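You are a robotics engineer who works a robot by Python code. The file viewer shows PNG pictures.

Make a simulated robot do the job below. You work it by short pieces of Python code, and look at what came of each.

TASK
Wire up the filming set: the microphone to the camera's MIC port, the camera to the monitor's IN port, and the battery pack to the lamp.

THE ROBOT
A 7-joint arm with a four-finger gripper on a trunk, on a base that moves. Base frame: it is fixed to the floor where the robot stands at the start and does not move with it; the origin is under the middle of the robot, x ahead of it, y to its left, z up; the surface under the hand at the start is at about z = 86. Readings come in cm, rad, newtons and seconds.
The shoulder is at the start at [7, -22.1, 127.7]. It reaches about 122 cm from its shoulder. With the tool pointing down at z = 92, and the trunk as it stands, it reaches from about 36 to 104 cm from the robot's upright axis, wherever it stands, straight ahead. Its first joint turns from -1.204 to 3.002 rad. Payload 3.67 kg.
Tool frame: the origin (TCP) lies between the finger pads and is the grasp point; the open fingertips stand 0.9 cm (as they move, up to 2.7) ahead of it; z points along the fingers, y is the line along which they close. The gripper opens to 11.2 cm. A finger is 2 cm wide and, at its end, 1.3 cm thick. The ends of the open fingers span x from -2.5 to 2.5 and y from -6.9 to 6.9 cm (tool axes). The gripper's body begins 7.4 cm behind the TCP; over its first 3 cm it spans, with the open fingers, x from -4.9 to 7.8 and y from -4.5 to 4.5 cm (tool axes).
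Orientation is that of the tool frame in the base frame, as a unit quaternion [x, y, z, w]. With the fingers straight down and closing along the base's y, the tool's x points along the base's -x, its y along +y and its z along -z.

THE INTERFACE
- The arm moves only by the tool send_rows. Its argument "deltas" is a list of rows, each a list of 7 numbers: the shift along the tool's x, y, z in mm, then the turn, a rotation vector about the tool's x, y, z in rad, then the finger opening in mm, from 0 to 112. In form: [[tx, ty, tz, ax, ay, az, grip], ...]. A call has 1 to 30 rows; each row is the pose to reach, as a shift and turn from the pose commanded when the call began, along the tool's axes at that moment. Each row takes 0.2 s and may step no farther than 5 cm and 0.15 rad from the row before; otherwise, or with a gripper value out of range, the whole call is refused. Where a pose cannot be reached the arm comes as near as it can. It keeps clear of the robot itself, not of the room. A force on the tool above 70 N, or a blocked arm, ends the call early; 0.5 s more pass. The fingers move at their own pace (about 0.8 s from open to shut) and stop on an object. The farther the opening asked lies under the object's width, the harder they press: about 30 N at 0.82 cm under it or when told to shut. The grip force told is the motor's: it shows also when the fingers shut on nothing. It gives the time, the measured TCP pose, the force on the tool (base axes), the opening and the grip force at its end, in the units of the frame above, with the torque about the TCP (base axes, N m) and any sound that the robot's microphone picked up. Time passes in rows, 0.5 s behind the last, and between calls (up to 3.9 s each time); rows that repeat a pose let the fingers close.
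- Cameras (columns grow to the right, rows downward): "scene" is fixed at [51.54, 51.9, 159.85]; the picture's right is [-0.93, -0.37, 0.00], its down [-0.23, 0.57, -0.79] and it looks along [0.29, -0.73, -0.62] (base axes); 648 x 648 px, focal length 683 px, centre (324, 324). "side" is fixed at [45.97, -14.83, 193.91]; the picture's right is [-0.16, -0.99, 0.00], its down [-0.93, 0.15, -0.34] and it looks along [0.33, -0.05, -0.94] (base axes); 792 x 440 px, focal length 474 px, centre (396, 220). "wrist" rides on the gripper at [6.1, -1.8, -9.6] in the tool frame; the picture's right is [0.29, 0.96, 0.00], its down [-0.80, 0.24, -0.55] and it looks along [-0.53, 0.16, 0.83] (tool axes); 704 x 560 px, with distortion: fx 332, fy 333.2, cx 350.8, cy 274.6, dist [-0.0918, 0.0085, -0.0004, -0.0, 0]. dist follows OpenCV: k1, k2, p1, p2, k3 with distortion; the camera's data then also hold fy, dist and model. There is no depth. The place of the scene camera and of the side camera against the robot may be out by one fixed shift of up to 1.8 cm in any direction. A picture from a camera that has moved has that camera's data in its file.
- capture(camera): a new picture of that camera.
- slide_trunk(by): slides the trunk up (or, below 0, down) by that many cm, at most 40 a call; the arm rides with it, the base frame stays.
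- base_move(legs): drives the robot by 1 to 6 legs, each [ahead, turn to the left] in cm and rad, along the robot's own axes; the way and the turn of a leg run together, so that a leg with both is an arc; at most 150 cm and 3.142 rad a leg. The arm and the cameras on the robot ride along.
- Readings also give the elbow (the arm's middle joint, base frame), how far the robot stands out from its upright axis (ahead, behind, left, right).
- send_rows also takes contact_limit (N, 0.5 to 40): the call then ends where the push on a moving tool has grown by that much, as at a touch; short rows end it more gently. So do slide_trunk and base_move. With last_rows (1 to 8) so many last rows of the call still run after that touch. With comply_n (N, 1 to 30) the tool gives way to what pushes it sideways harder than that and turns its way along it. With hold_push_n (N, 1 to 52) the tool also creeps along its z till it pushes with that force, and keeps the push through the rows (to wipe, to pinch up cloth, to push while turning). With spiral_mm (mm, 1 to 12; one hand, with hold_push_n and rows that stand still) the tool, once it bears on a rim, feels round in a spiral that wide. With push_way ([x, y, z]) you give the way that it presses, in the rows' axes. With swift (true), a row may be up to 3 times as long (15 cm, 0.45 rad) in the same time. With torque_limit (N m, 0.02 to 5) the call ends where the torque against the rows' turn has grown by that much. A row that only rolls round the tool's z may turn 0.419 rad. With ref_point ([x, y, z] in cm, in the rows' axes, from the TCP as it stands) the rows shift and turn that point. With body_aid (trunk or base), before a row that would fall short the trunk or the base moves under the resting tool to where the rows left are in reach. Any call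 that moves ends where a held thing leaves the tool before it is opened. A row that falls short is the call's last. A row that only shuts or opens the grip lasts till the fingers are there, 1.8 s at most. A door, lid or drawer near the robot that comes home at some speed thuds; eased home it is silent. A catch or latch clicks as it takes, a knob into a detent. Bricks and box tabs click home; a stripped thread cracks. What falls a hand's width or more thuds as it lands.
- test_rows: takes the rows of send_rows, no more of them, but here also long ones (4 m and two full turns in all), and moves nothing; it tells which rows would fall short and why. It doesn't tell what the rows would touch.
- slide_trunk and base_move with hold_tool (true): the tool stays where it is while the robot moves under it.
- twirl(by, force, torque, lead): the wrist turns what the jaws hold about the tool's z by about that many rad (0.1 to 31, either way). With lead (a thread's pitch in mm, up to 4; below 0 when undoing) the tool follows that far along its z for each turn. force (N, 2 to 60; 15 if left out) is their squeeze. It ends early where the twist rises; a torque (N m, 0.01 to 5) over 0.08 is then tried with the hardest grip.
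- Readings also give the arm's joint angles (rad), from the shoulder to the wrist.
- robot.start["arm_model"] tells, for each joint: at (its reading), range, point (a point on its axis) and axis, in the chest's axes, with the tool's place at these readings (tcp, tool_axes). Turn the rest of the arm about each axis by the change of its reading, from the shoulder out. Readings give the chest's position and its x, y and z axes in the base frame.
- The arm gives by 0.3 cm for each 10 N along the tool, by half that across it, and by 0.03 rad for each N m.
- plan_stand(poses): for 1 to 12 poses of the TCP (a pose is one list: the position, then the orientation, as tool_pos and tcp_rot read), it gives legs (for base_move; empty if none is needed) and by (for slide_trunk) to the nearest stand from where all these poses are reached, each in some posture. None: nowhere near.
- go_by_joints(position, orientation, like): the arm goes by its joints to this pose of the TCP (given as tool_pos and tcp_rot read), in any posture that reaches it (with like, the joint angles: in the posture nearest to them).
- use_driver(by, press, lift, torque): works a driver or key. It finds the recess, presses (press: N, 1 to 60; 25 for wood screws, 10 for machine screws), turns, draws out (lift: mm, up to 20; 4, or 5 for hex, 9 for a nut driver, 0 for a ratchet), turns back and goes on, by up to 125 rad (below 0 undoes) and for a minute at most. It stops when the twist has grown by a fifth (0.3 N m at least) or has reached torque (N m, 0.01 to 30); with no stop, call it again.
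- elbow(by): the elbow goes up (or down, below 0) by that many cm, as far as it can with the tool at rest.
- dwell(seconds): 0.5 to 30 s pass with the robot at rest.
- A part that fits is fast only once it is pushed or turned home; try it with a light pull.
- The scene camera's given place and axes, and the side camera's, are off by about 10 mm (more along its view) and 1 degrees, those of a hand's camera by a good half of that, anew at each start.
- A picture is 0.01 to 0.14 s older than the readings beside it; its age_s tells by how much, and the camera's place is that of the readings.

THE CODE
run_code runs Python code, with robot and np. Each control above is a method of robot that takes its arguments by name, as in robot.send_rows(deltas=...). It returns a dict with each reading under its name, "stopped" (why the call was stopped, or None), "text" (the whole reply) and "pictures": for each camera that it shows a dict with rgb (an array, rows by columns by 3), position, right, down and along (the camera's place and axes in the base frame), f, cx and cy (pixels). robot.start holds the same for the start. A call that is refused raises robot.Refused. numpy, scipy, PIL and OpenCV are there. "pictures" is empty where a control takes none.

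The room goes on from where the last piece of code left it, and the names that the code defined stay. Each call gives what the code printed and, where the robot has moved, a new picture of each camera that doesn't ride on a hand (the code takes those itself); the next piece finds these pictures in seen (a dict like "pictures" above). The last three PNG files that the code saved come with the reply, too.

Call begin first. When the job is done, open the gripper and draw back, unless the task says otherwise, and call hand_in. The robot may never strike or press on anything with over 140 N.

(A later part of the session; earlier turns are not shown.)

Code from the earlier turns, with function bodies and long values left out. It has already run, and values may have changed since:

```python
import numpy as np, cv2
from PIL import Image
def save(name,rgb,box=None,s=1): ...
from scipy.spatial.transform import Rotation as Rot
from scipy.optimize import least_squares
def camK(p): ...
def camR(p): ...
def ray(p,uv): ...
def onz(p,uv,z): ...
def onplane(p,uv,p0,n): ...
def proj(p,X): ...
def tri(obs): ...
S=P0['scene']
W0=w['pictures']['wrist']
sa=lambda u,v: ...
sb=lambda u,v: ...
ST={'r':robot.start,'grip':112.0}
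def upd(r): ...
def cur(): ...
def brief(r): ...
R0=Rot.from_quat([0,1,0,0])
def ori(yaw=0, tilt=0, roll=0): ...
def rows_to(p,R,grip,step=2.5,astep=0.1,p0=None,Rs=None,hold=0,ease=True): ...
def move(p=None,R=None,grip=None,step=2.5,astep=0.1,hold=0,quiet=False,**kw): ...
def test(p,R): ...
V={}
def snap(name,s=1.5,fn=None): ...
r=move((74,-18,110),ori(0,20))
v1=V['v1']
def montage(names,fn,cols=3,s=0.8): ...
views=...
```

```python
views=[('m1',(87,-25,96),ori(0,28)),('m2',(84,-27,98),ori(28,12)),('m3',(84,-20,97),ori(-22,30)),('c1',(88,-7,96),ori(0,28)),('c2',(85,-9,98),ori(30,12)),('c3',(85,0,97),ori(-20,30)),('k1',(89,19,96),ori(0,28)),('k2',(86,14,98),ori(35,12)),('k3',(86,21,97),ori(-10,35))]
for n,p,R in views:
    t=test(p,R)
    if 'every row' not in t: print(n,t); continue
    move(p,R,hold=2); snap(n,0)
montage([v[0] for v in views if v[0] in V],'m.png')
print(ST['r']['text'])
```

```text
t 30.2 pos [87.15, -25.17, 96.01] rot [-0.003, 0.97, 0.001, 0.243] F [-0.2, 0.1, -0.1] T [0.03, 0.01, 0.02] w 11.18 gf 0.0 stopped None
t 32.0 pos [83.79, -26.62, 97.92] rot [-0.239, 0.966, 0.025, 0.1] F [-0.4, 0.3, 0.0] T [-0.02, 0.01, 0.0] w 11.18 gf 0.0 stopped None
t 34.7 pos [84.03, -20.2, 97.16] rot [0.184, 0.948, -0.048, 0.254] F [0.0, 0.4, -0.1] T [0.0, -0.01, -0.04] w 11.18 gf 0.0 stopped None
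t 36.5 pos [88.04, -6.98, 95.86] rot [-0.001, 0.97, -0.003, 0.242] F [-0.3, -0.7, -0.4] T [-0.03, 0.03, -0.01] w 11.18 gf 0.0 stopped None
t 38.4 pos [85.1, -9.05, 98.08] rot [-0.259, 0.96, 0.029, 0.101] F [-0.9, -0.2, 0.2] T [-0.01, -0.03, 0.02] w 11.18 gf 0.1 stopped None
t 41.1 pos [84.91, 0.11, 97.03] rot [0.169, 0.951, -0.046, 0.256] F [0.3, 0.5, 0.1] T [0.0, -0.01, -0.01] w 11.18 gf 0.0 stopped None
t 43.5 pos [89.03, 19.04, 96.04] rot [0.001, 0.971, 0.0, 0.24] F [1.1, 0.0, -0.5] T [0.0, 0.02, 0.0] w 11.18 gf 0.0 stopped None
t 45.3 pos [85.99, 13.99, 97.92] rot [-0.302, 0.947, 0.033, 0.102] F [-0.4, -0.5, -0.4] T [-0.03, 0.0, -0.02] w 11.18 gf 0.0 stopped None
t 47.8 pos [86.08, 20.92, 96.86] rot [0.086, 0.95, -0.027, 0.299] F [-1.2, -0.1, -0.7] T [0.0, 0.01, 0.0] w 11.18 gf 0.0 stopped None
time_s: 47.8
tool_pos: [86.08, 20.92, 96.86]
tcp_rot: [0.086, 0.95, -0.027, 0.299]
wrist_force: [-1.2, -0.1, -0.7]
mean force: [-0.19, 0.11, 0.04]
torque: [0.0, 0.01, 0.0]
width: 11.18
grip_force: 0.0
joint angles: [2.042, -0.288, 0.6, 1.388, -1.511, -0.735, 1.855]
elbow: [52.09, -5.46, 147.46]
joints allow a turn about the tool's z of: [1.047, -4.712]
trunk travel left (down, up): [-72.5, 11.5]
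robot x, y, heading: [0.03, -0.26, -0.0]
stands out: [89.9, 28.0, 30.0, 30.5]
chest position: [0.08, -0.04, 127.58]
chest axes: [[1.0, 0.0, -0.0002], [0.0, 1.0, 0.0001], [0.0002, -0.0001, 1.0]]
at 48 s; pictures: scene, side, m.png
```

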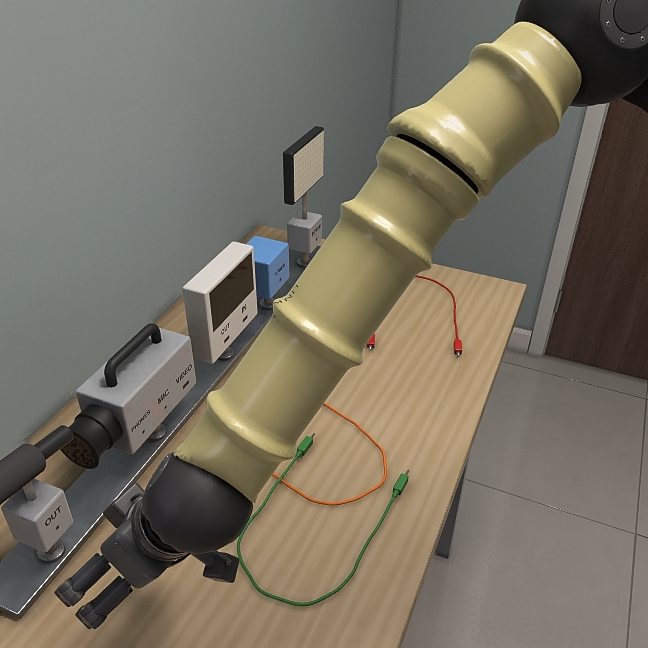

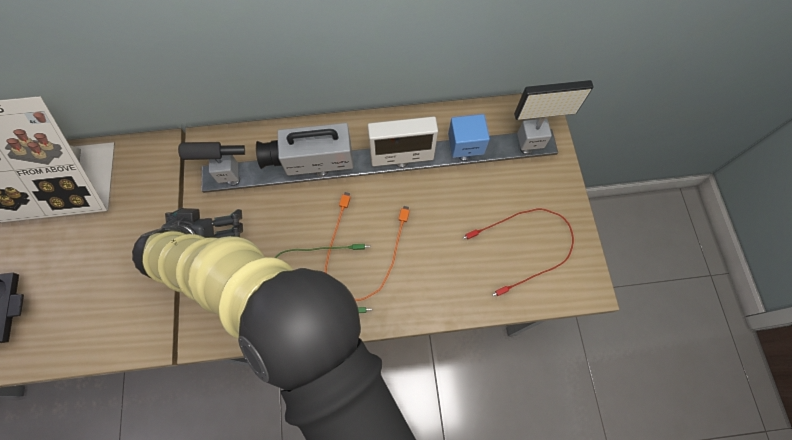

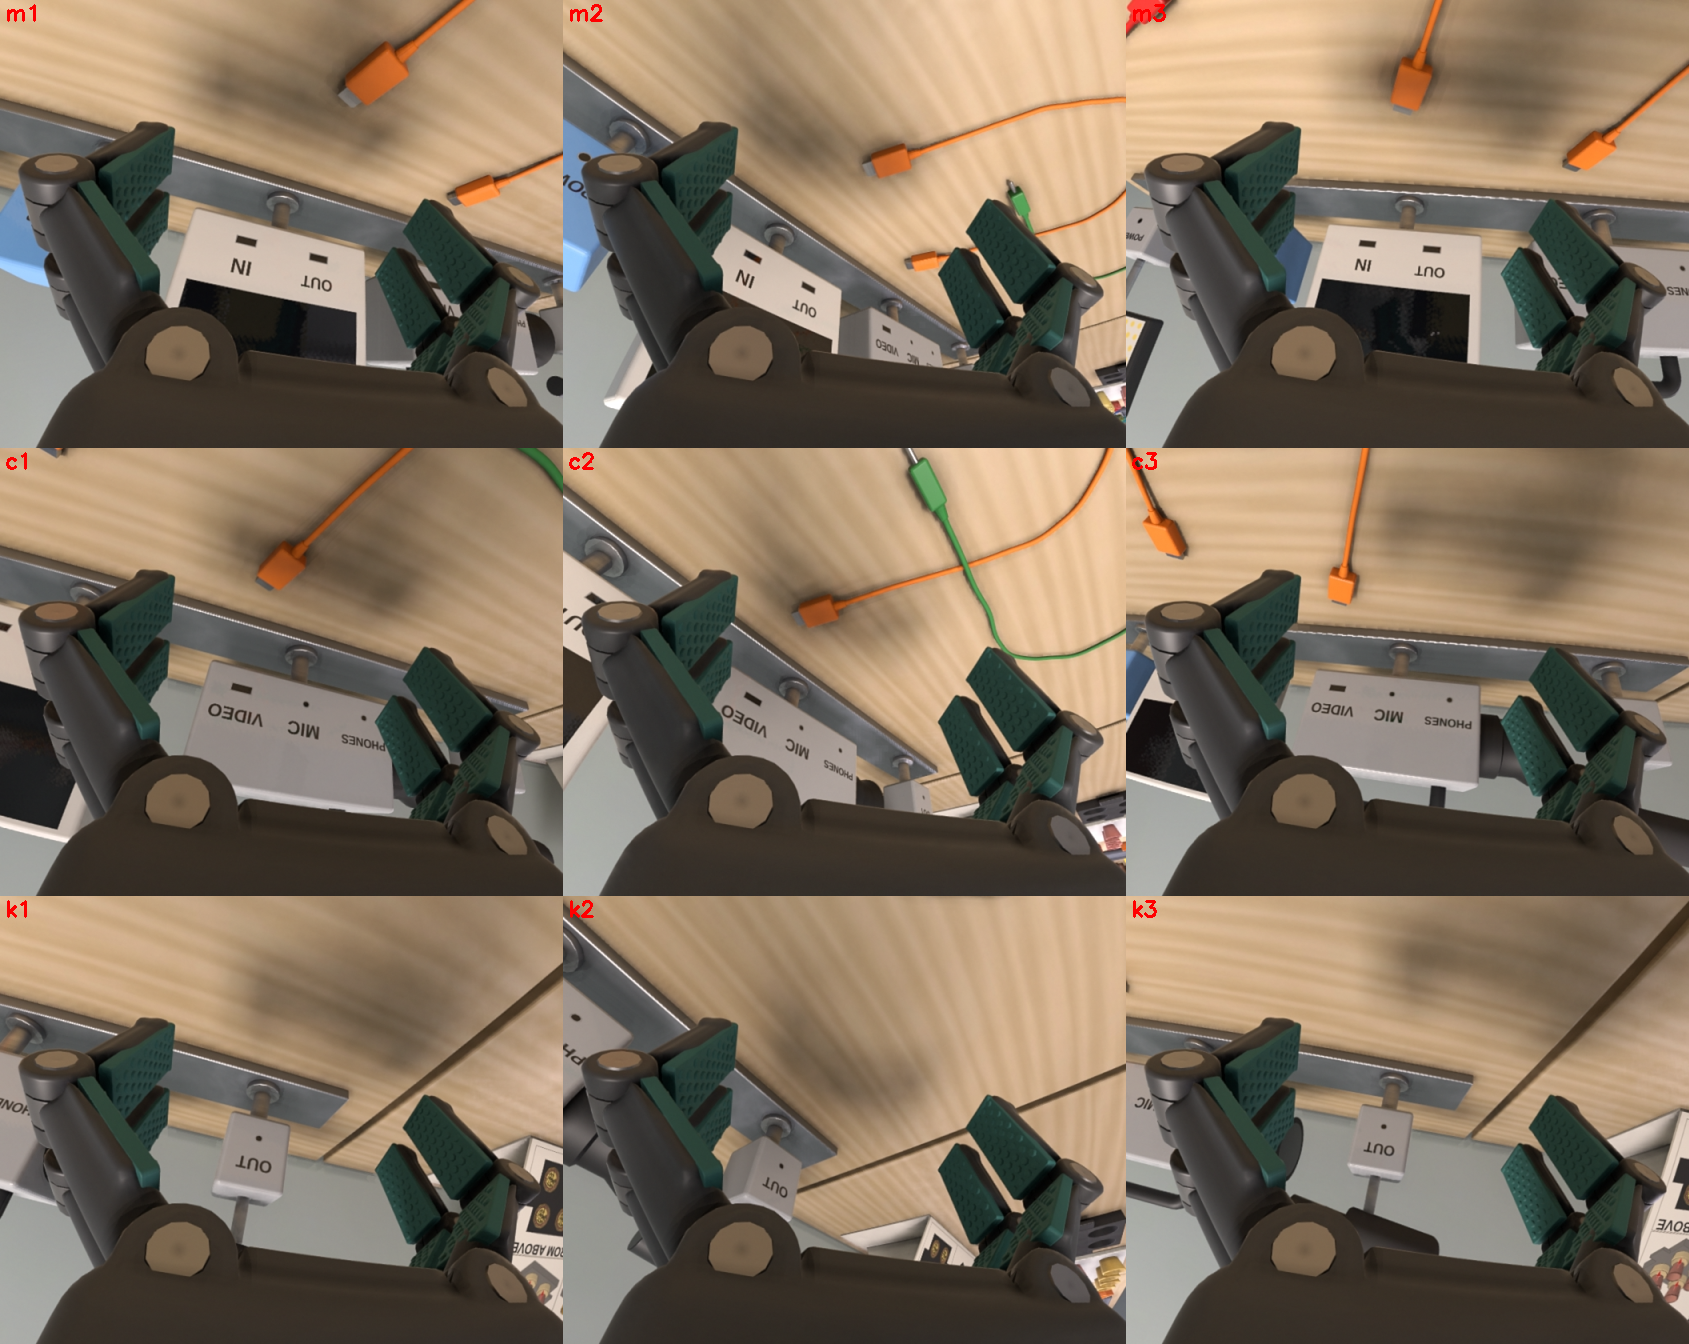

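```python
def blob(p,uv,rad=12):
    g=p['rgb'].astype(float).max(axis=2)
    u,v=int(round(uv[0])),int(round(uv[1]))
    x0,y0=max(u-rad-6,0),max(v-rad-6,0)
    a=g[y0:v+rad+7,x0:u+rad+7]
    cu,cv_=u-x0,v-y0
    sub=a[max(cv_-3,0):cv_+4,max(cu-3,0):cu+4]
    iy,ix=np.unravel_index(sub.argmin(),sub.shape); iy+=max(cv_-3,0); ix+=max(cu-3,0)
    bg=np.median(a[max(cv_-8,0):cv_+9,max(cu-rad-3,0):cu+rad+4]); bg=max(bg,np.percentile(a[max(cv_-8,0):cv_+9,max(cu-rad-3,0):cu+rad+4],70)); fg=a[iy,ix]
    n,lab=cv2.connectedComponents((a<(bg+fg)/2).astype(np.uint8))
    m=lab==lab[iy,ix]; md=cv2.dilate(m.astype(np.uint8),np.ones((3,3)))>0
    wgt=np.clip((bg-a)/(bg-fg)*1.6-0.3,0,1)*md
    yy,xx=np.mgrid[:a.shape[0],:a.shape[1]]
    return np.array([(wgt*xx).sum()/wgt.sum()+x0,(wgt*yy).sum()/wgt.sum()+y0]),wgt.sum()
def mm(u,v): return ((u%563)/0.8,(v%448)/0.8)
raw={'lamp':{'l1':mm(254,249),'l2':mm(817,281),'l3':mm(1358,245),'b2':mm(588,593),'v3':(211,228)},
'batt':{'l3':mm(1473,297),'b1':mm(256,692),'b2':mm(785,721),'b3':mm(1398,693),'v3':(384,275),'m2':mm(584,157)},
'monIN':{'m1':mm(246,241),'m2':mm(752,257),'m3':mm(1367,243),'b2':mm(877,776),'v1':(244,253),'v2':(12,191),'l1':mm(553,316),'v0':(367.5,376)},
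'monOUT':{'m1':mm(318,258),'m2':mm(808,287),'m3':mm(1431,249),'v1':(295.5,266.5),'v0':(396.5,381)},
'VIDEO':{'c1':mm(241,688),'c2':mm(752,699),'c3':mm(1337,688),'m2':mm(886,329),'v1':(389,290.5),'v0':(453.5,392.5)},
'MIC':{'c1':mm(306,704),'c2':mm(801,726),'c3':mm(1392,693),'v1':(427,300.5),'v2':(266.5,256.5),'m2':mm(911,341)},
'PHONES':{'c1':mm(363,718),'c2':mm(840,750),'c3':mm(1450,700),'v1':(463,309.5),'v2':(321.5,270.5),'k2':mm(575,1017),'m3':mm(1682,268)},
'micOUT':{'k1':mm(259,1138),'k2':mm(781,1166),'k3':mm(1379,1126),'v2':(477,310),'c2':mm(923,797)}}
OBS=[]
for k,d in raw.items():
    for n,uv in d.items():
        c,a=blob(V[n],uv); OBS.append((k,n,c))
        if np.linalg.norm(c-uv)>2: print('check',k,n,uv,c,a)
def corr(p,h):
    q=dict(p); R=camR(p); U,_,Vt=np.linalg.svd(R); R=U@Vt
    q['position']=np.array(p['position'])+R@h[:3]; R2=R@Rot.from_rotvec(h[3:6]).as_matrix()
    q['right'],q['down'],q['along']=R2.T
    return q
def fit(OBS,pri=True):
    keys=sorted({o[0] for o in OBS})
    X0=np.array([tri([(V[n],c) for k2,n,c in OBS if k2==k])[0] for k in keys])
    def res(x):
        h=x[:6];X=x[6:].reshape(-1,3);C={n:corr(V[n],h) for n in {o[1] for o in OBS}}
        r=[proj(C[n],X[keys.index(k)])-c for k,n,c in OBS]
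        return np.r_[np.concatenate(r),h[:3]/0.5*0.5,h[3:]/0.01*0.5]
    s=least_squares(res,np.r_[np.zeros(6),X0.ravel()],loss='soft_l1',f_scale=1.0)
    r=s.fun[:-6].reshape(-1,2); cov=np.linalg.inv(s.jac.T@s.jac)*r.var()
    return s.x[:6],dict(zip(keys,s.x[6:].reshape(-1,3))),r,np.sqrt(np.diag(cov))
H,PT,r,sd=fit(OBS)
print(H,sd[:9],r.std())
for k,v in PT.items(): print(k,v)
for o,e in zip(OBS,r): print(o[0],o[1],e,end=' | ')
```

```text
check batt m2 (26.25, 196.25) [ 32.726 203.58 ] 432.8985074626866
check monIN v0 (367.5, 376) [364.835 375.908] 19.373493975903614
check micOUT k3 (316.25, 287.5) [321.852 287.868] 35.41578947368421
[-0.426 -0.101 -0.274  0.003  0.001  0.009] [0.418 1.285 0.719 0.01  0.009 0.008 0.424 0.582 1.319] 4.202771981900391
MIC [96.699 -3.36  93.624]
PHONES [96.823  1.783 93.63 ]
VIDEO [96.471 -8.588 93.64 ]
batt [ 95.783 -39.172  93.471]
lamp [ 94.858 -55.337  93.617]
micOUT [97.524 18.674 93.581]
monIN [ 95.786 -26.321  93.719]
monOUT [ 96.038 -20.346  93.625]
lamp l1 [-2.058 -0.087] | lamp l2 [-1.54   0.406] | lamp l3 [0.206 0.809] | lamp b2 [ 0.867 -0.078] | lamp v3 [ 1.523 -0.179] | batt l3 [-1.219  0.462] | batt b1 [ 2.528 -0.426] | batt b2 [-0.878  0.508] | batt b3 [ 2.602 -0.443] | batt v3 [1.246 0.35 ] | batt m2 [-1.439 -2.153] | monIN m1 [-0.167 -0.575] | monIN m2 [0.499 1.077] | monIN m3 [-0.106  2.666] | monIN b2 [1.053 0.088] | monIN v1 [-0.422  0.94 ] | monIN v2 [-0.286 -0.835] | monIN l1 [-39.796  -7.604] | monIN v0 [ 1.195 -0.172] | monOUT m1 [-0.251 -1.614] | monOUT m2 [ 0.132 -0.062] | monOUT m3 [0.143 1.727] | monOUT v1 [-0.224  0.475] | monOUT v0 [ 1.051 -0.439] | VIDEO c1 [ 0.115 -0.348] | VIDEO c2 [-0.195 -0.211] | VIDEO c3 [0.041 0.227] | VIDEO m2 [-0.035  0.192] | VIDEO v1 [-0.168  0.525] | VIDEO v0 [ 0.848 -0.372] |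 MIC c1 [ 0.259 -0.294] | MIC c2 [-0.26  -0.124] | MIC c3 [0.486 0.231] | MIC v1 [0.124 0.715] | MIC v2 [-0.796 -0.896] | MIC m2 [0.004 0.413] | PHONES c1 [-0.292 -0.65 ] | PHONES c2 [-0.202 -0.667] | PHONES c3 [-0.338  0.001] | PHONES v1 [0.209 0.464] | PHONES v2 [-1.359 -1.276] | PHONES k2 [0.219 0.612] | PHONES m3 [1.043 1.496] | micOUT k1 [-0.46   0.592] | micOUT k2 [0.835 0.431] | micOUT k3 [ 0.265 -0.038] | micOUT v2 [-1.054 -0.803] | micOUT c2 [ 0.044 -0.557] |
at 48 s; pictures: none, as the robot has not moved
```

```python
OBS=[o for o in OBS if (o[0],o[1]) not in [('batt','m2'),('monIN','l1')]]
H,PT,r,sd=fit(OBS)
print(H,sd[:9],r.std())
for k,v in PT.items(): print(k,v)
for o,e in zip(OBS,r): print(o[0],o[1],e.round(1),end=' | ')
A=np.array(list(PT.values())); print(np.degrees(np.arctan(np.polyfit(A[:,1],A[:,0],1)[0])))
def crop(n,uv,h=30,s=6,mark=None):
    im=Image.fromarray(V[n]['rgb']); u,v=int(round(uv[0])),int(round(uv[1]))
    a=np.array(im.crop((u-h,v-h,u+h,v+h)).resize((2*h*s,2*h*s),Image.BICUBIC))
    if mark is not None:
        for m in np.atleast_2d(mark): cv2.drawMarker(a,(int((m[0]-u+h+.5)*s),int((m[1]-v+h+.5)*s)),(0,255,255),0,9,1)
    cv2.putText(a,n,(5,20),0,0.6,(255,0,0),1)
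    return a
def grid(ims,fn,cols=4):
    ims=list(ims)
    while len(ims)%cols: ims.append(np.zeros_like(ims[0]))
    Image.fromarray(np.vstack([np.hstack(ims[i:i+cols]) for i in range(0,len(ims),cols)])).save(fn)
sel=[('lamp','l1'),('batt','b1'),('batt','b3'),('monIN','m1'),('monIN','m3'),('monIN','m2'),('VIDEO','c1'),('VIDEO','c3'),('MIC','c1'),('micOUT','k1'),('micOUT','k3'),('monOUT','m1')]
grid([crop(n,c,25,7,c) for k,n,c in OBS if (k,n) in sel],'m.png')
grid([crop('m1',mm(375,75),60,5),crop('m2',mm(888,160),60,5),crop('c2',mm(928,485),60,5),crop('b2',mm(975,563),60,5),crop('b1',mm(530,597),60,5),crop('c1',mm(282,566),60,5)],'n.png',3)
```

```text
[-0.499  0.143 -0.375  0.004  0.005  0.01 ] [0.061 0.18  0.104 0.002 0.001 0.001 0.067 0.087 0.186] 0.6641938174712771
MIC [96.7   -3.31  93.872]
PHONES [96.862  1.869 93.86 ]
VIDEO [96.473 -8.534 93.887]
batt [ 95.515 -39.277  93.878]
lamp [ 94.933 -55.261  93.824]
micOUT [97.512 18.717 93.831]
monIN [ 95.91  -26.272  93.867]
monOUT [ 96.05  -20.296  93.869]
lamp l1 [-1.4 -0.1] | lamp l2 [-0.6  0.1] | lamp l3 [0.1 0.9] | lamp b2 [ 0.5 -0.2] | lamp v3 [1.6 0.1] | batt l3 [-0.2  1.3] | batt b1 [ 0.8 -0.5] | batt b2 [-0.8 -0.2] | batt b3 [-0.3  0. ] | batt v3 [0.4 0. ] | monIN m1 [ 0.1 -1.2] | monIN m2 [-0.1  0.5] | monIN m3 [0.5 2.1] | monIN b2 [ 0.  -0.6] | monIN v1 [-0.7  1. ] | monIN v2 [-0.2 -0.7] | monIN v0 [ 0.6 -0.2] | monOUT m1 [-0.1 -1.6] | monOUT m2 [ 0.1 -0.1] | monOUT m3 [0.3 1.7] | monOUT v1 [-0.6  0.5] | monOUT v0 [ 0.7 -0.5] | VIDEO c1 [ 0.4 -0.3] | VIDEO c2 [-0.2 -0.3] | VIDEO c3 [-0.   0.4] | VIDEO m2 [0.  0.2] | VIDEO v1 [-0.5  0.5] | VIDEO v0 [ 0.5 -0.5] | MIC c1 [ 0.5 -0.3] | MIC c2 [-0.2 -0.1] | MIC c3 [0.5 0.3] | MIC v1 [-0.2  0.7] | MIC v2 [-1.1 -0.8] | MIC m2 [0.  0.4] | PHONES c1 [ 0.  -0.7] | PHONES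 c2 [-0.1 -0.6] | PHONES c3 [ 0.3 -0. ] | PHONES v1 [-0.1  0.5] | PHONES v2 [-1.2 -1.1] | PHONES k2 [-0.1  0.4] | PHONES m3 [0.5 0.9] | micOUT k1 [-0.3  0.6] | micOUT k2 [0.8 0.3] | micOUT k3 [0.2 0.1] | micOUT v2 [-1.4 -0.9] | micOUT c2 [ 0.1 -0.6] | 1.963443055044387
at 48 s; pictures: m.png, n.png
```

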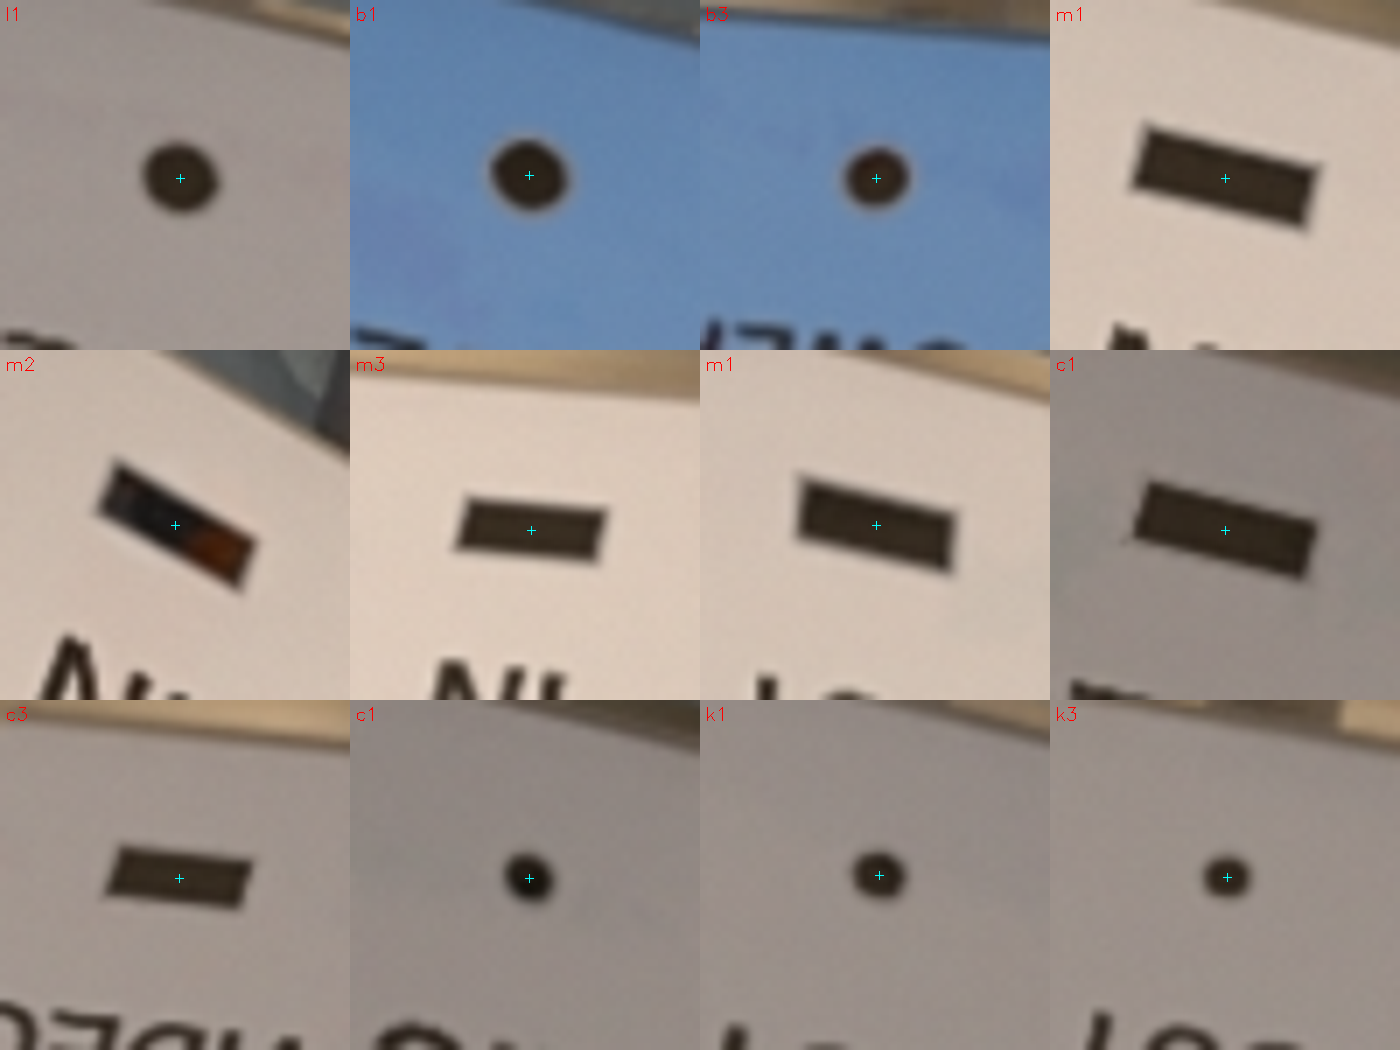

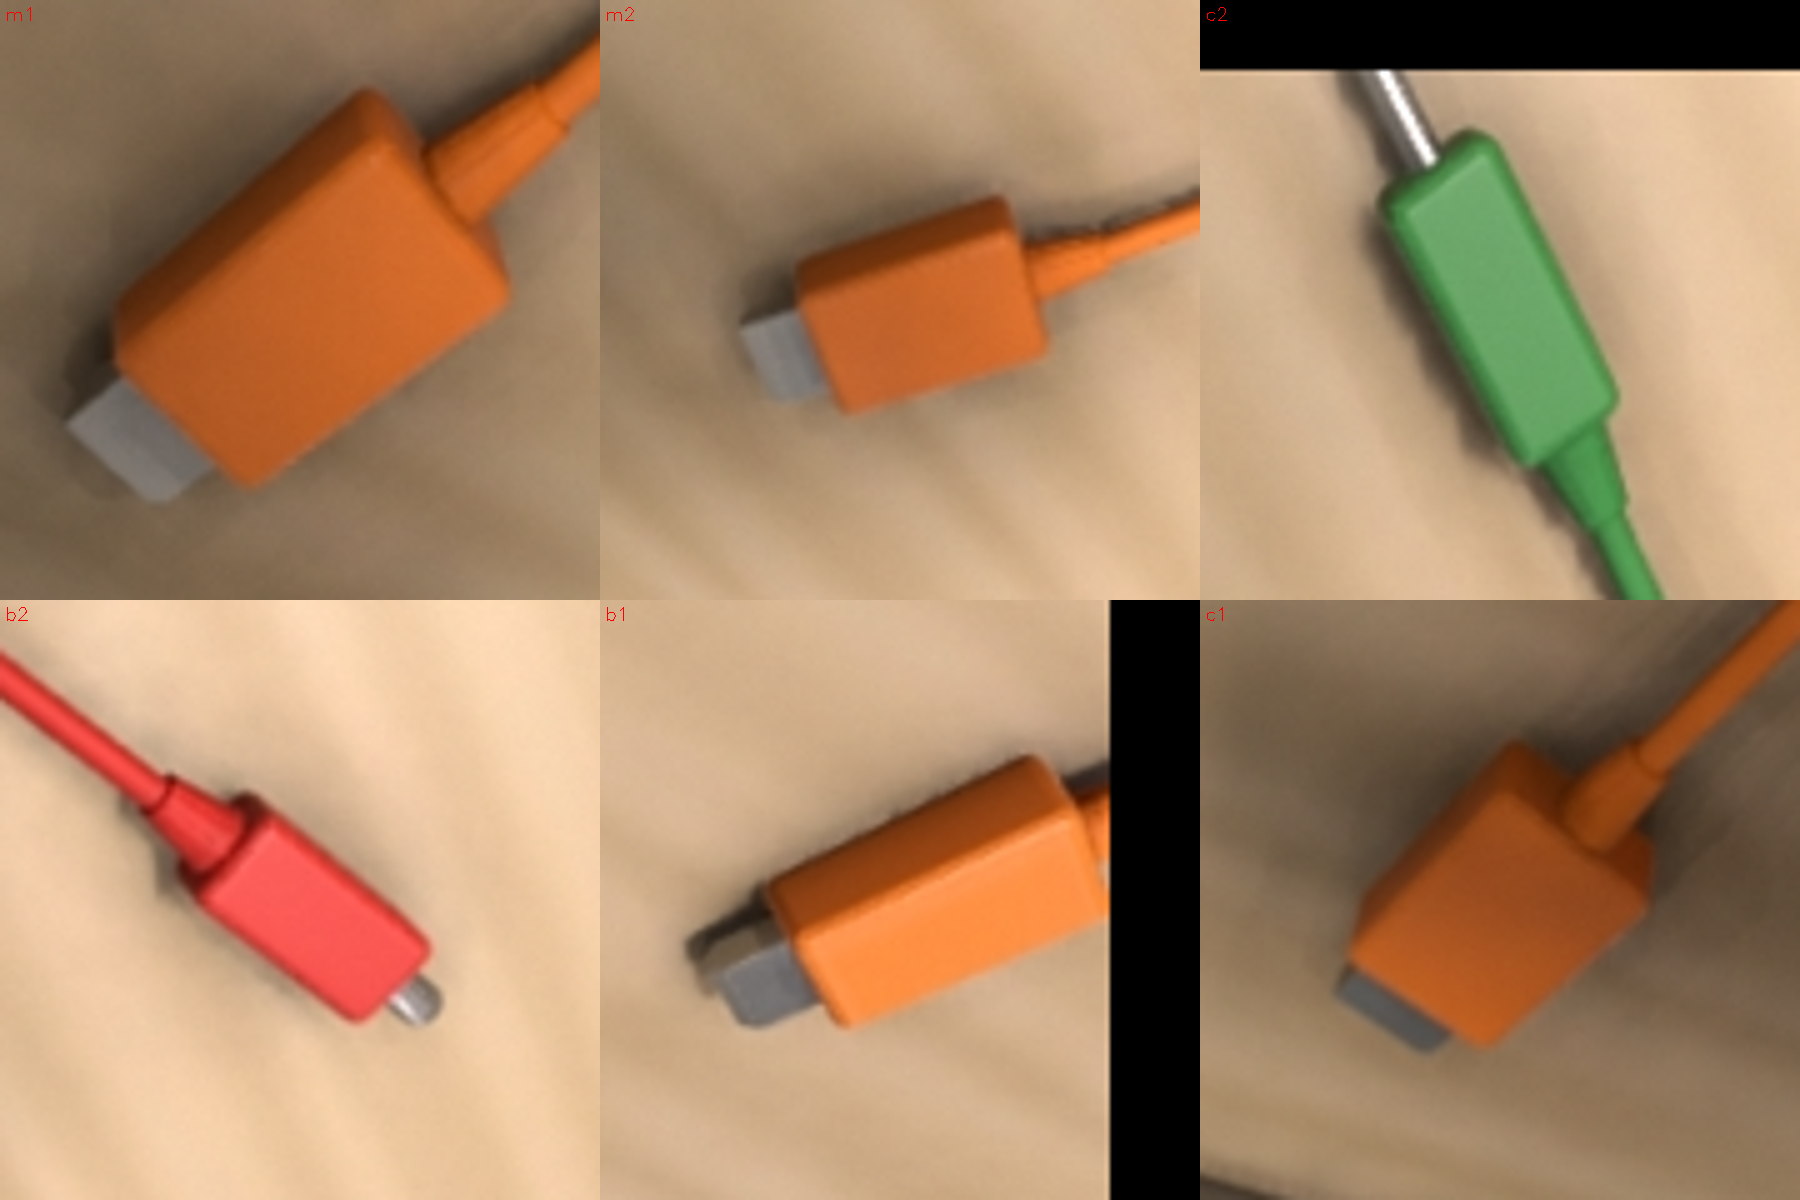

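```python
move((80,10,104),ori(0,10))
move((70,-28,98),ori(0,0),grip=12,hold=4); snap('g12',2)
move((70,-28,91),hold=1)
r=move((70,-28,87.5),step=0.2,contact_limit=3)
print(r['text'])
snap('t12',0)
move(cur()[0]+[0,0,2],hold=1)
```

```text
t 49.4 pos [79.84, 10.08, 103.98] rot [-0.003, 0.996, 0.0, 0.087] F [-0.1, 0.0, 0.7] T [0.03, 0.03, 0.01] w 11.18 gf 0.2 stopped None
t 53.7 pos [69.92, -27.96, 98.06] rot [0.005, 1.0, 0.0, -0.001] F [-0.9, 0.2, -0.5] T [-0.05, -0.02, -0.03] w 1.22 gf 0.0 stopped None
t 54.8 pos [69.98, -28.06, 91.23] rot [0.005, 1.0, 0.0, -0.001] F [-0.6, -0.4, -0.1] T [-0.03, 0.02, -0.02] w 1.22 gf 0.1 stopped None
t 58.2 pos [70.13, -28.11, 88.71] rot [0.005, 1.0, 0.0, -0.001] F [-0.5, 0.9, 1.5] T [0.01, -0.01, 0.01] w 1.18 gf 0.1 stopped stopped in row 14: the force on the tool changed by as much as was asked; the commanded pose now lies on the row's line, as far along as the tool got
time_s: 58.2
tool_pos: [70.13, -28.11, 88.71]
tcp_rot: [0.005, 1.0, 0.0, -0.001]
wrist_force: [-0.5, 0.9, 1.5]
torque: [0.01, -0.01, 0.01]
width: 1.18
grip_force: 0.1
joint angles: [2.053, 0.661, 0.513, 1.866, -1.333, -0.78, 0.906]
elbow: [45.68, -52.68, 144.19]
joints allow a turn about the tool's z of: [4.014, -3.84]
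trunk travel left (down, up): [-72.5, 11.5]
robot x, y, heading: [0.03, -0.26, -0.0]
stands out: [76.9, 28.0, 30.0, 62.5]
chest position: [0.06, -0.11, 127.63]
chest axes: [[1.0, 0.0, -0.0001], [0.0, 1.0, 0.0005], [0.0001, -0.0005, 1.0]]
stopped in row 14: the force on the tool changed by as much as was asked; the commanded pose now lies on the row's line, as far along as the tool got
t 59.1 pos [70.06, -28.02, 90.8] rot [0.005, 1.0, 0.001, -0.001] F [0.3, -0.4, -1.3] T [-0.01, 0.01, -0.01] w 1.19 gf 0.0 stopped None
at 59 s; pictures: scene, side, g12.png
```

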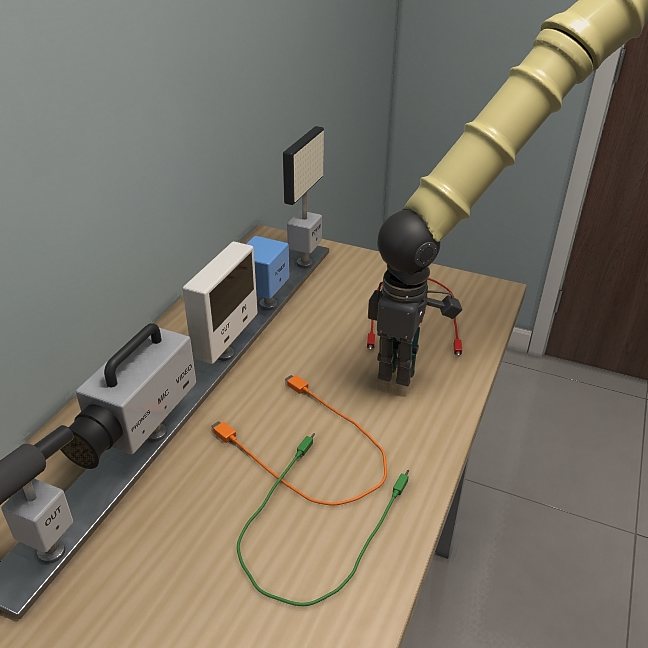

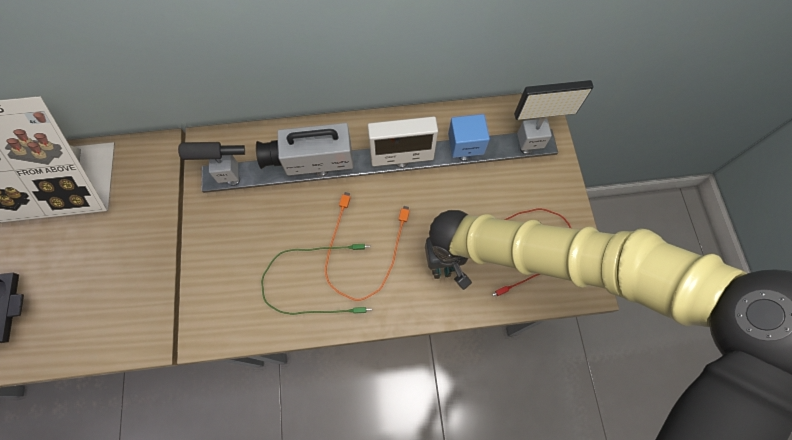

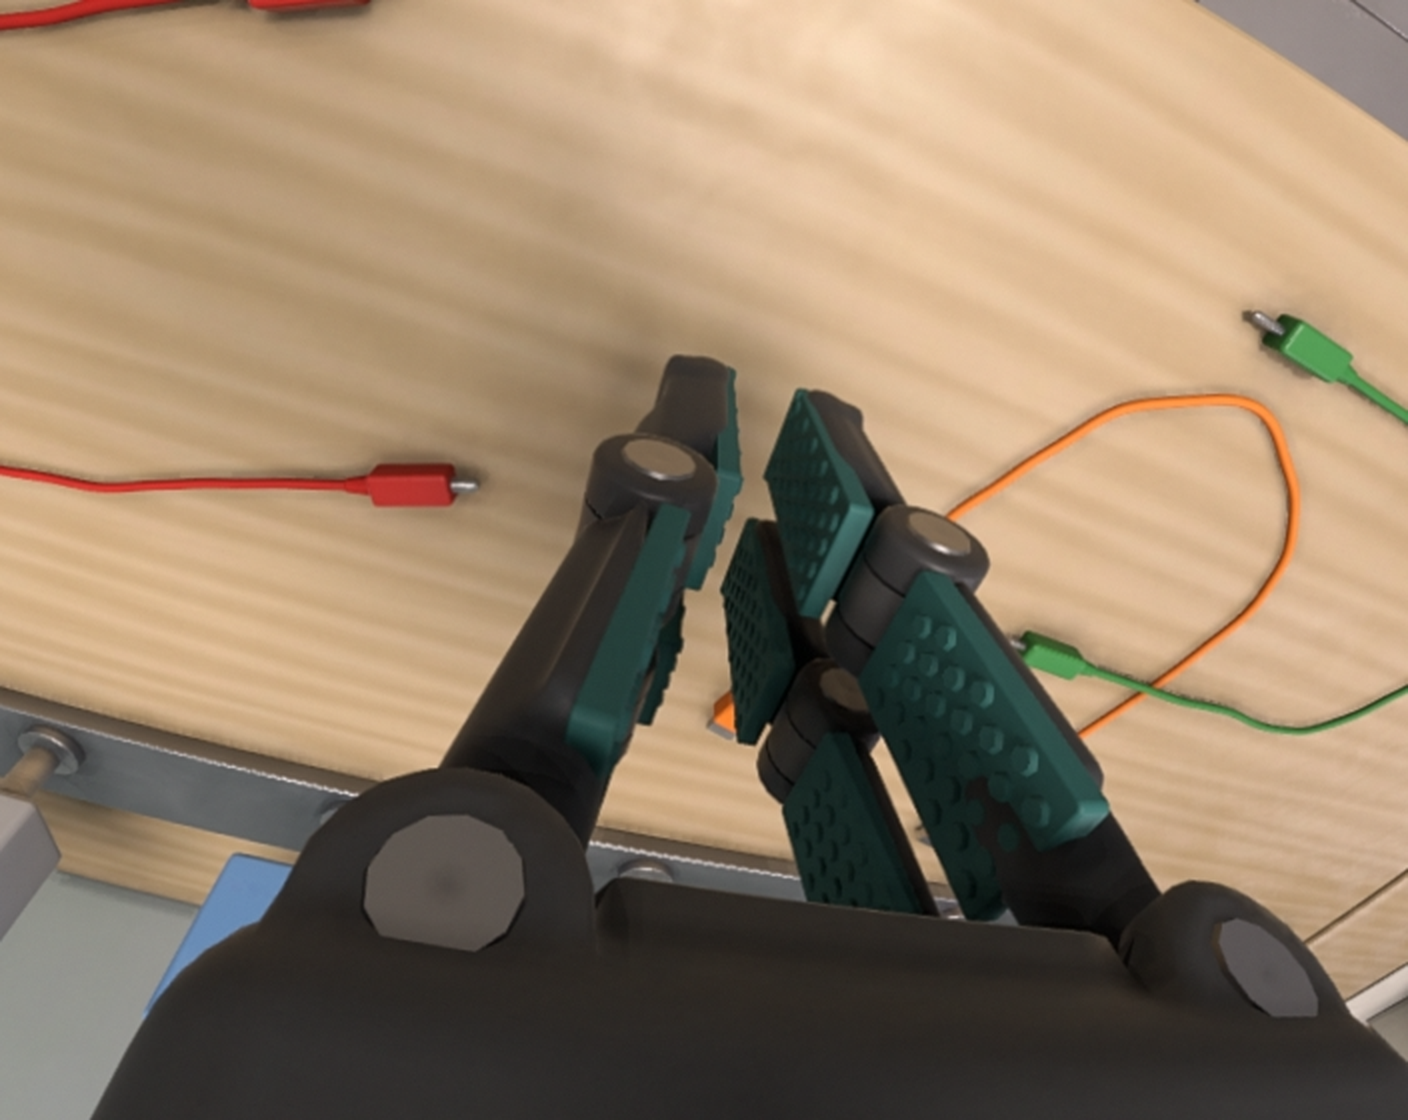

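```python
def C(n): return corr(V[n],H)
def toolcam(n):
    p=C(n); Ri=V[n]['tR'].inv(); q=dict(p)
    q['position']=Ri.apply(p['position']-V[n]['tp'])
    for k in('right','down','along'): q[k]=Ri.apply(p[k])
    return q
TCs=[toolcam(n) for n in V]
TC=dict(TCs[0])
for k in('position','right','down','along'): TC[k]=np.mean([t[k] for t in TCs],0); print(k,TC[k],np.std([t[k] for t in TCs],0))
# pad corners
for uv in [(802,390),(765,475),(749,519),(722,593),(735,370)]:
    print(uv,onz(TC,np.array(uv)/2-0.25,2.7),onplane(TC,np.array(uv)/2-0.25,[0,0.6 if uv[0]!=735 else -0.6,0],np.array([0,1,0])))
for uv in [(1061,498),(1007,580),(982,619),(938,683),(437,320),(430,432),(423,484)]:
    print(uv,onz(TC,np.array(uv)/2-0.25,0.9),onplane(TC,np.array(uv)/2-0.25,[0,5.59 if uv[0]>700 else -5.59,0],np.array([0,1,0])))
for x in (-2.5,-3.5,-4.5,-5,-6): print(x,proj(TC,np.array([x,0,2.1]))*2)
YAW=-1.96; nrm=np.array([np.cos(np.radians(YAW)),np.sin(np.radians(YAW)),0]); lat=np.cross([0,0,1],nrm)
for k,n,uv in [('mon top R','v1',(636,731)),('mon top mid','v1',(420,682)),('cam top','v2',(678,686)),('cam topL','v1',(733,673)),('batt top','v3',(838,676)),('lamp top','v3',(462,544)),('mic top','v2',(928,680))]:
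    print(k,onplane(C(n),np.array(uv)/2,PT['MIC'],nrm))
print('panel',tri([(C('v3'),(515/2,733/2)),(C('b1'),mm(81,820))]))
save('a.png',seen['scene']['rgb'],(330,200,500,410),6)
```

```text
position [  5.974  -2.297 -10.022] [0.086 0.074 0.08 ]
right [ 0.282  0.959 -0.009] [0.001 0.    0.002]
down [-0.802  0.23  -0.551] [0.001 0.001 0.001]
along [-0.526  0.163  0.835] [0.001 0.002 0.001]
(802, 390) [2.154 1.028 2.7  ] [2.646 0.6   1.062]
(765, 475) [0.155 0.94  2.7  ] [0.767 0.6   1.362]
(749, 519) [-0.977  0.959  2.7  ] [-0.212  0.6    1.299]
(722, 593) [-3.11   0.992  2.7  ] [-2.027  0.6    1.183]
(735, 370) [ 2.164 -0.382  2.7  ] [ 2.597 -0.6    1.253]
(1061, 498) [2.15  6.181 0.9  ] [2.416 5.59  0.138]
(1007, 580) [0.114 6.159 0.9  ] [0.509 5.59  0.165]
(982, 619) [-0.963  6.173  0.9  ] [-0.486  5.59   0.149]
(938, 683) [-2.952  6.143  0.9  ] [-2.367  5.59   0.184]
(437, 320) [ 2.188 -5.595  0.9  ] [ 2.193 -5.59   0.884]
(430, 432) [ 0.151 -5.55   0.9  ] [ 0.081 -5.59   1.033]
(423, 484) [-0.949 -5.606  0.9  ] [-0.916 -5.59   0.848]
-2.5 [688.421 578.111]
-3.5 [676.8  611.61]
-4.5 [665.977 642.814]
-5 [660.843 657.615]
-6 [651.094 685.726]
mon top R [ 96.272 -15.829 104.937]
mon top mid [ 95.91  -26.397 104.794]
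cam top [ 96.972   4.628 100.568]
cam topL [ 96.437 -10.994 100.615]
batt top [ 95.594 -35.623  99.414]
lamp top [ 95.017 -52.485  97.543]
mic top [97.396 17.01  97.659]
panel (array([ 97.701, -48.528, 104.   ]), array([0.11, 0.11]))
at 59 s; pictures: a.png
```

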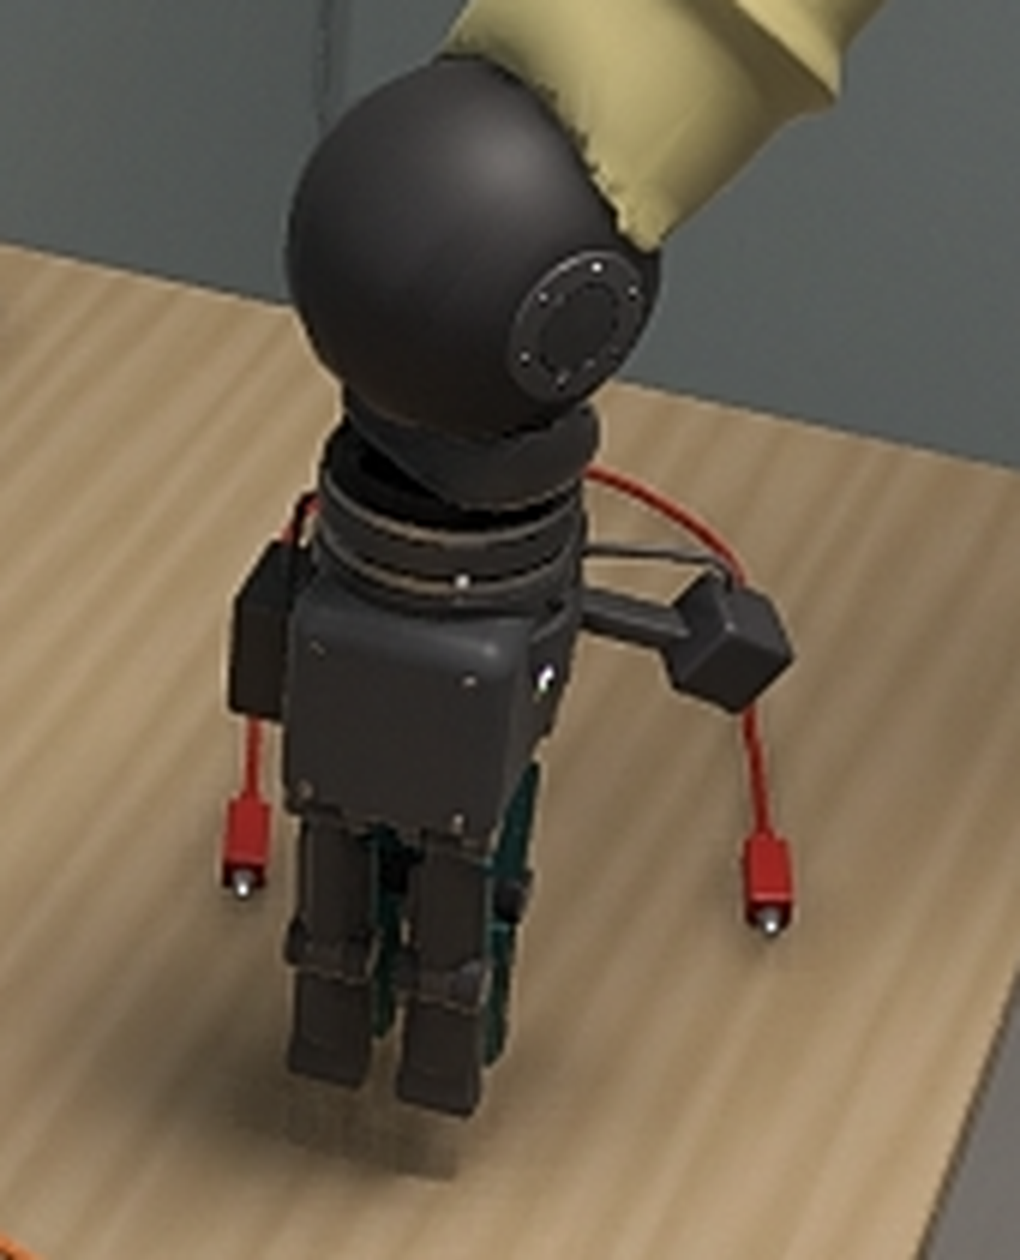

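```python
move((70,-25,105),ori(0,0))
p=np.array([68,-2,120.]); c=p+np.array([1,-4,5.]); los=c-S['position']; los/=np.linalg.norm(los)
ty=-los; tx=S['right']-ty*(S['right']@ty); tx/=np.linalg.norm(tx); tz=np.cross(tx,ty)
Rv=Rot.from_matrix(np.array([tx,ty,tz]).T); print(test(p,Rv))
move(p,Rv,grip=20,hold=2); snap('g20',0)
sc=robot.capture(camera='scene')['pictures']['scene']
tp,tR=cur(); u=proj(sc,tp); print(u)
im=Image.fromarray(sc['rgb']); box=(int(u[0])-130,int(u[1])-270,int(u[0])+130,int(u[1])+50); s=4
a=np.array(im.crop(box).resize((260*s,320*s),Image.BICUBIC))
for x in range(-6,10,1):
    for z in range(-22,5,1):
        q=(proj(sc,tp+tR.apply([x,0,z]))-box[:2]+.5)*s
        cv2.circle(a,(int(q[0]),int(q[1])),4 if x%5==0 and z%5==0 else 1,(255,255,0) if x or z else (255,0,0),-1)
save('a.png',a)
```

```text
t 60.8 pos [70.05, -24.88, 104.71] rot [0.001, 1.0, 0.0, 0.001] F [-0.6, 0.2, -0.1] T [0.0, 0.02, 0.03] w 1.19 gf 0.0 stopped None
every row is in reach
t 64.0 pos [67.59, -1.96, 120.16] rot [-0.149, 0.954, 0.251, -0.061] F [0.6, -0.2, -0.2] T [-0.03, -0.01, 0.0] w 1.99 gf 0.0 stopped None
[375.325 290.   ]
at 64 s; pictures: scene, side, a.png
```

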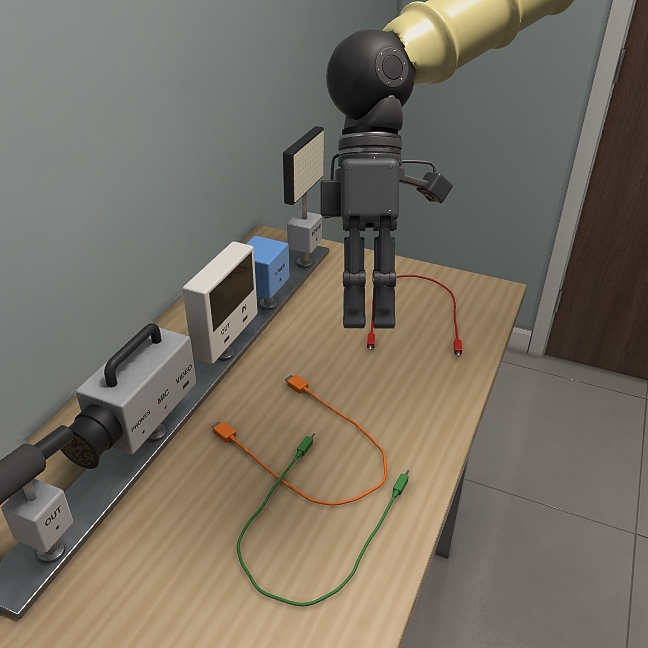

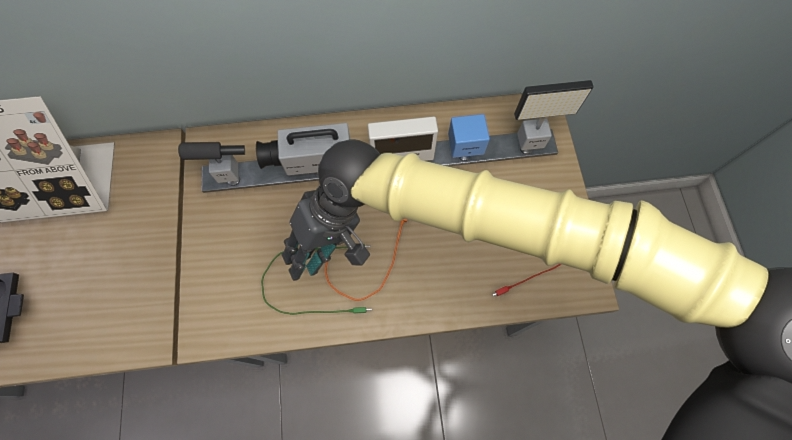

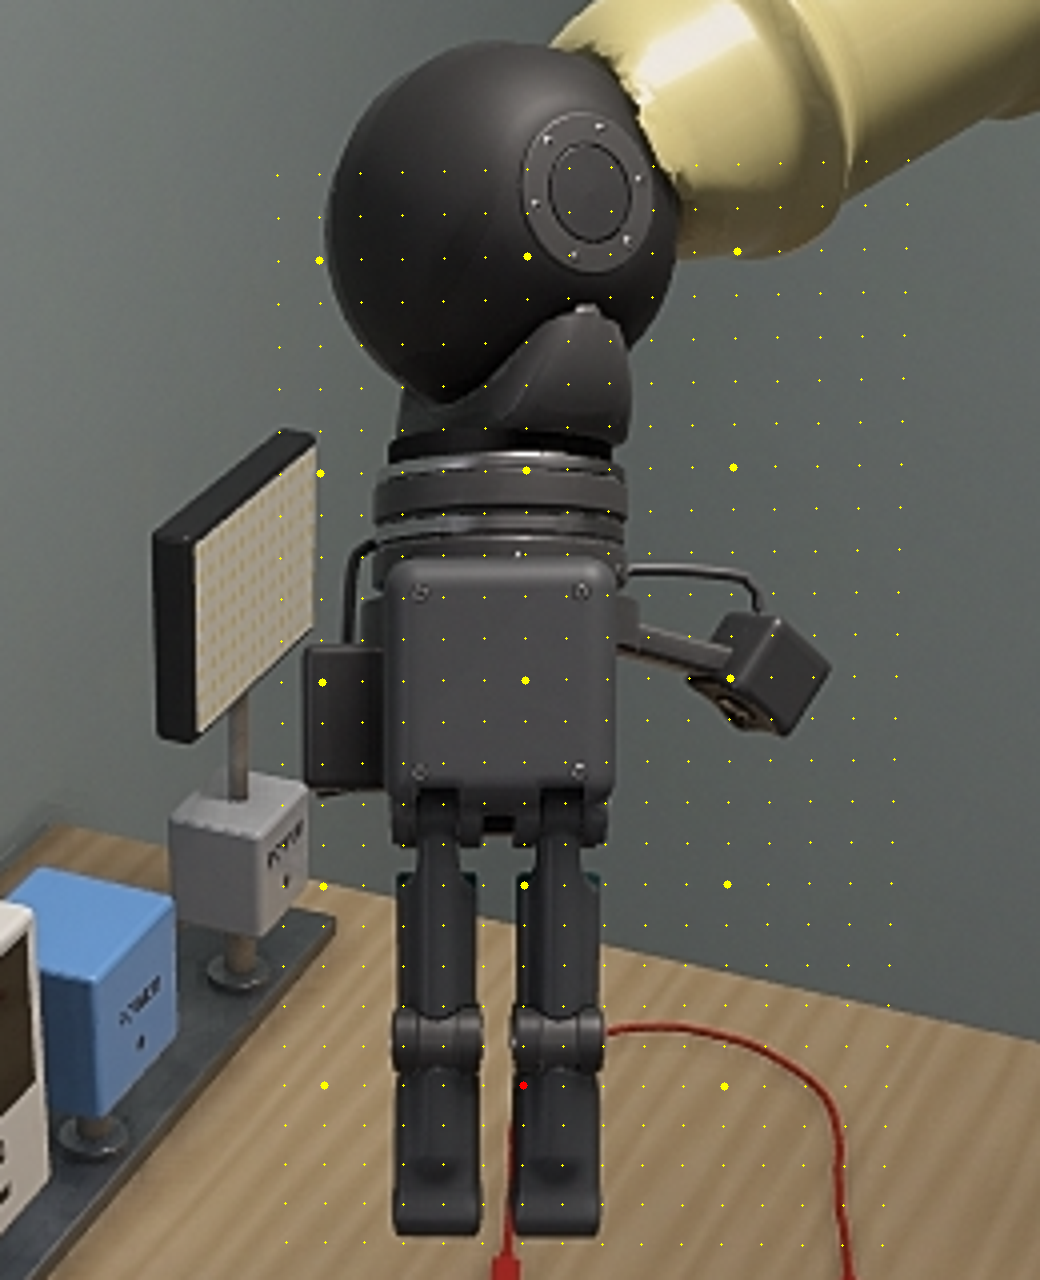

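```python
# nominal camera in tool frame, averaged
def nomtool(n):
    p=V[n]; Ri=p['tR'].inv()
    return Ri.apply(p['position']-p['tp']), Ri*Rot.from_matrix(camR(p))
ns=[nomtool(n) for n in V]; CP=np.mean([a for a,b in ns],0); CR=Rot.concatenate([b for a,b in ns]).mean(); print(CP,CR.as_matrix().T)
def toolfromcam(p):
    R=Rot.from_matrix(camR(p))*CR.inv(); return np.array(p['position'])-R.apply(CP),R
for wgt in (0,0.5,1):
    Vb=V; V2={}
    for n,p in V.items():
        q=dict(p); q['position']=(1-wgt)*p['position']+wgt*(p['tp']+p['tR'].apply(CP))
        Rc=Rot.concatenate([Rot.from_matrix(camR(p)),p['tR']*CR]).mean(weights=[1-wgt,wgt]); q['right'],q['down'],q['along']=Rc.as_matrix().T; V2[n]=q
    V=V2; h,pt,r,sd=fit(OBS); V=Vb; print(wgt,h,r.std())
move((74,-8,104),ori(0,0),grip=112)
print(test((77,-9,96),ori(-100,0)))
r=move((77,-9,97),ori(-100,0),hold=2); print(r['text']); snap('ga',2)
```

```text
[ 6.029 -1.796 -9.631] [[ 0.288  0.958  0.   ]
 [-0.797  0.239 -0.554]
 [-0.531  0.159  0.832]]
0 [-0.499  0.143 -0.375  0.004  0.005  0.01 ] 0.6641938269634259
0.5 [-0.551 -0.098 -0.268  0.004  0.004  0.01 ] 0.48039381698610717
1 [-0.616 -0.346 -0.164  0.003  0.004  0.009] 0.5220617039439273
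t 66.3 pos [74.13, -7.95, 103.91] rot [-0.002, 1.0, -0.002, -0.001] F [0.3, 0.1, 0.3] T [-0.01, -0.02, -0.01] w 11.17 gf 0.1 stopped None
every row is in reach
t 70.7 pos [77.03, -9.12, 97.03] rot [0.766, 0.643, 0.003, -0.001] F [0.1, 0.2, -0.6] T [0.02, -0.01, 0.0] w 11.17 gf 0.2 stopped None
time_s: 70.7
tool_pos: [77.03, -9.12, 97.03]
tcp_rot: [0.766, 0.643, 0.003, -0.001]
wrist_force: [0.1, 0.2, -0.6]
mean force: [0.38, -0.03, 0.24]
torque: [0.02, -0.01, 0.0]
width: 11.17
grip_force: 0.2
joint angles: [2.21, 0.101, 0.358, 1.698, -0.595, -0.635, 2.384]
elbow: [50.46, -26.37, 155.78]
joints allow a turn about the tool's z of: [1.396, -5.76]
trunk travel left (down, up): [-72.5, 11.5]
robot x, y, heading: [0.03, -0.26, -0.0]
stands out: [85.1, 28.0, 30.0, 33.7]
chest position: [0.0, -0.01, 127.54]
chest axes: [[1.0, 0.0, -0.0002], [0.0, 1.0, 0.0001], [0.0002, -0.0001, 1.0]]
at 71 s; pictures: scene, side, ga.png
```

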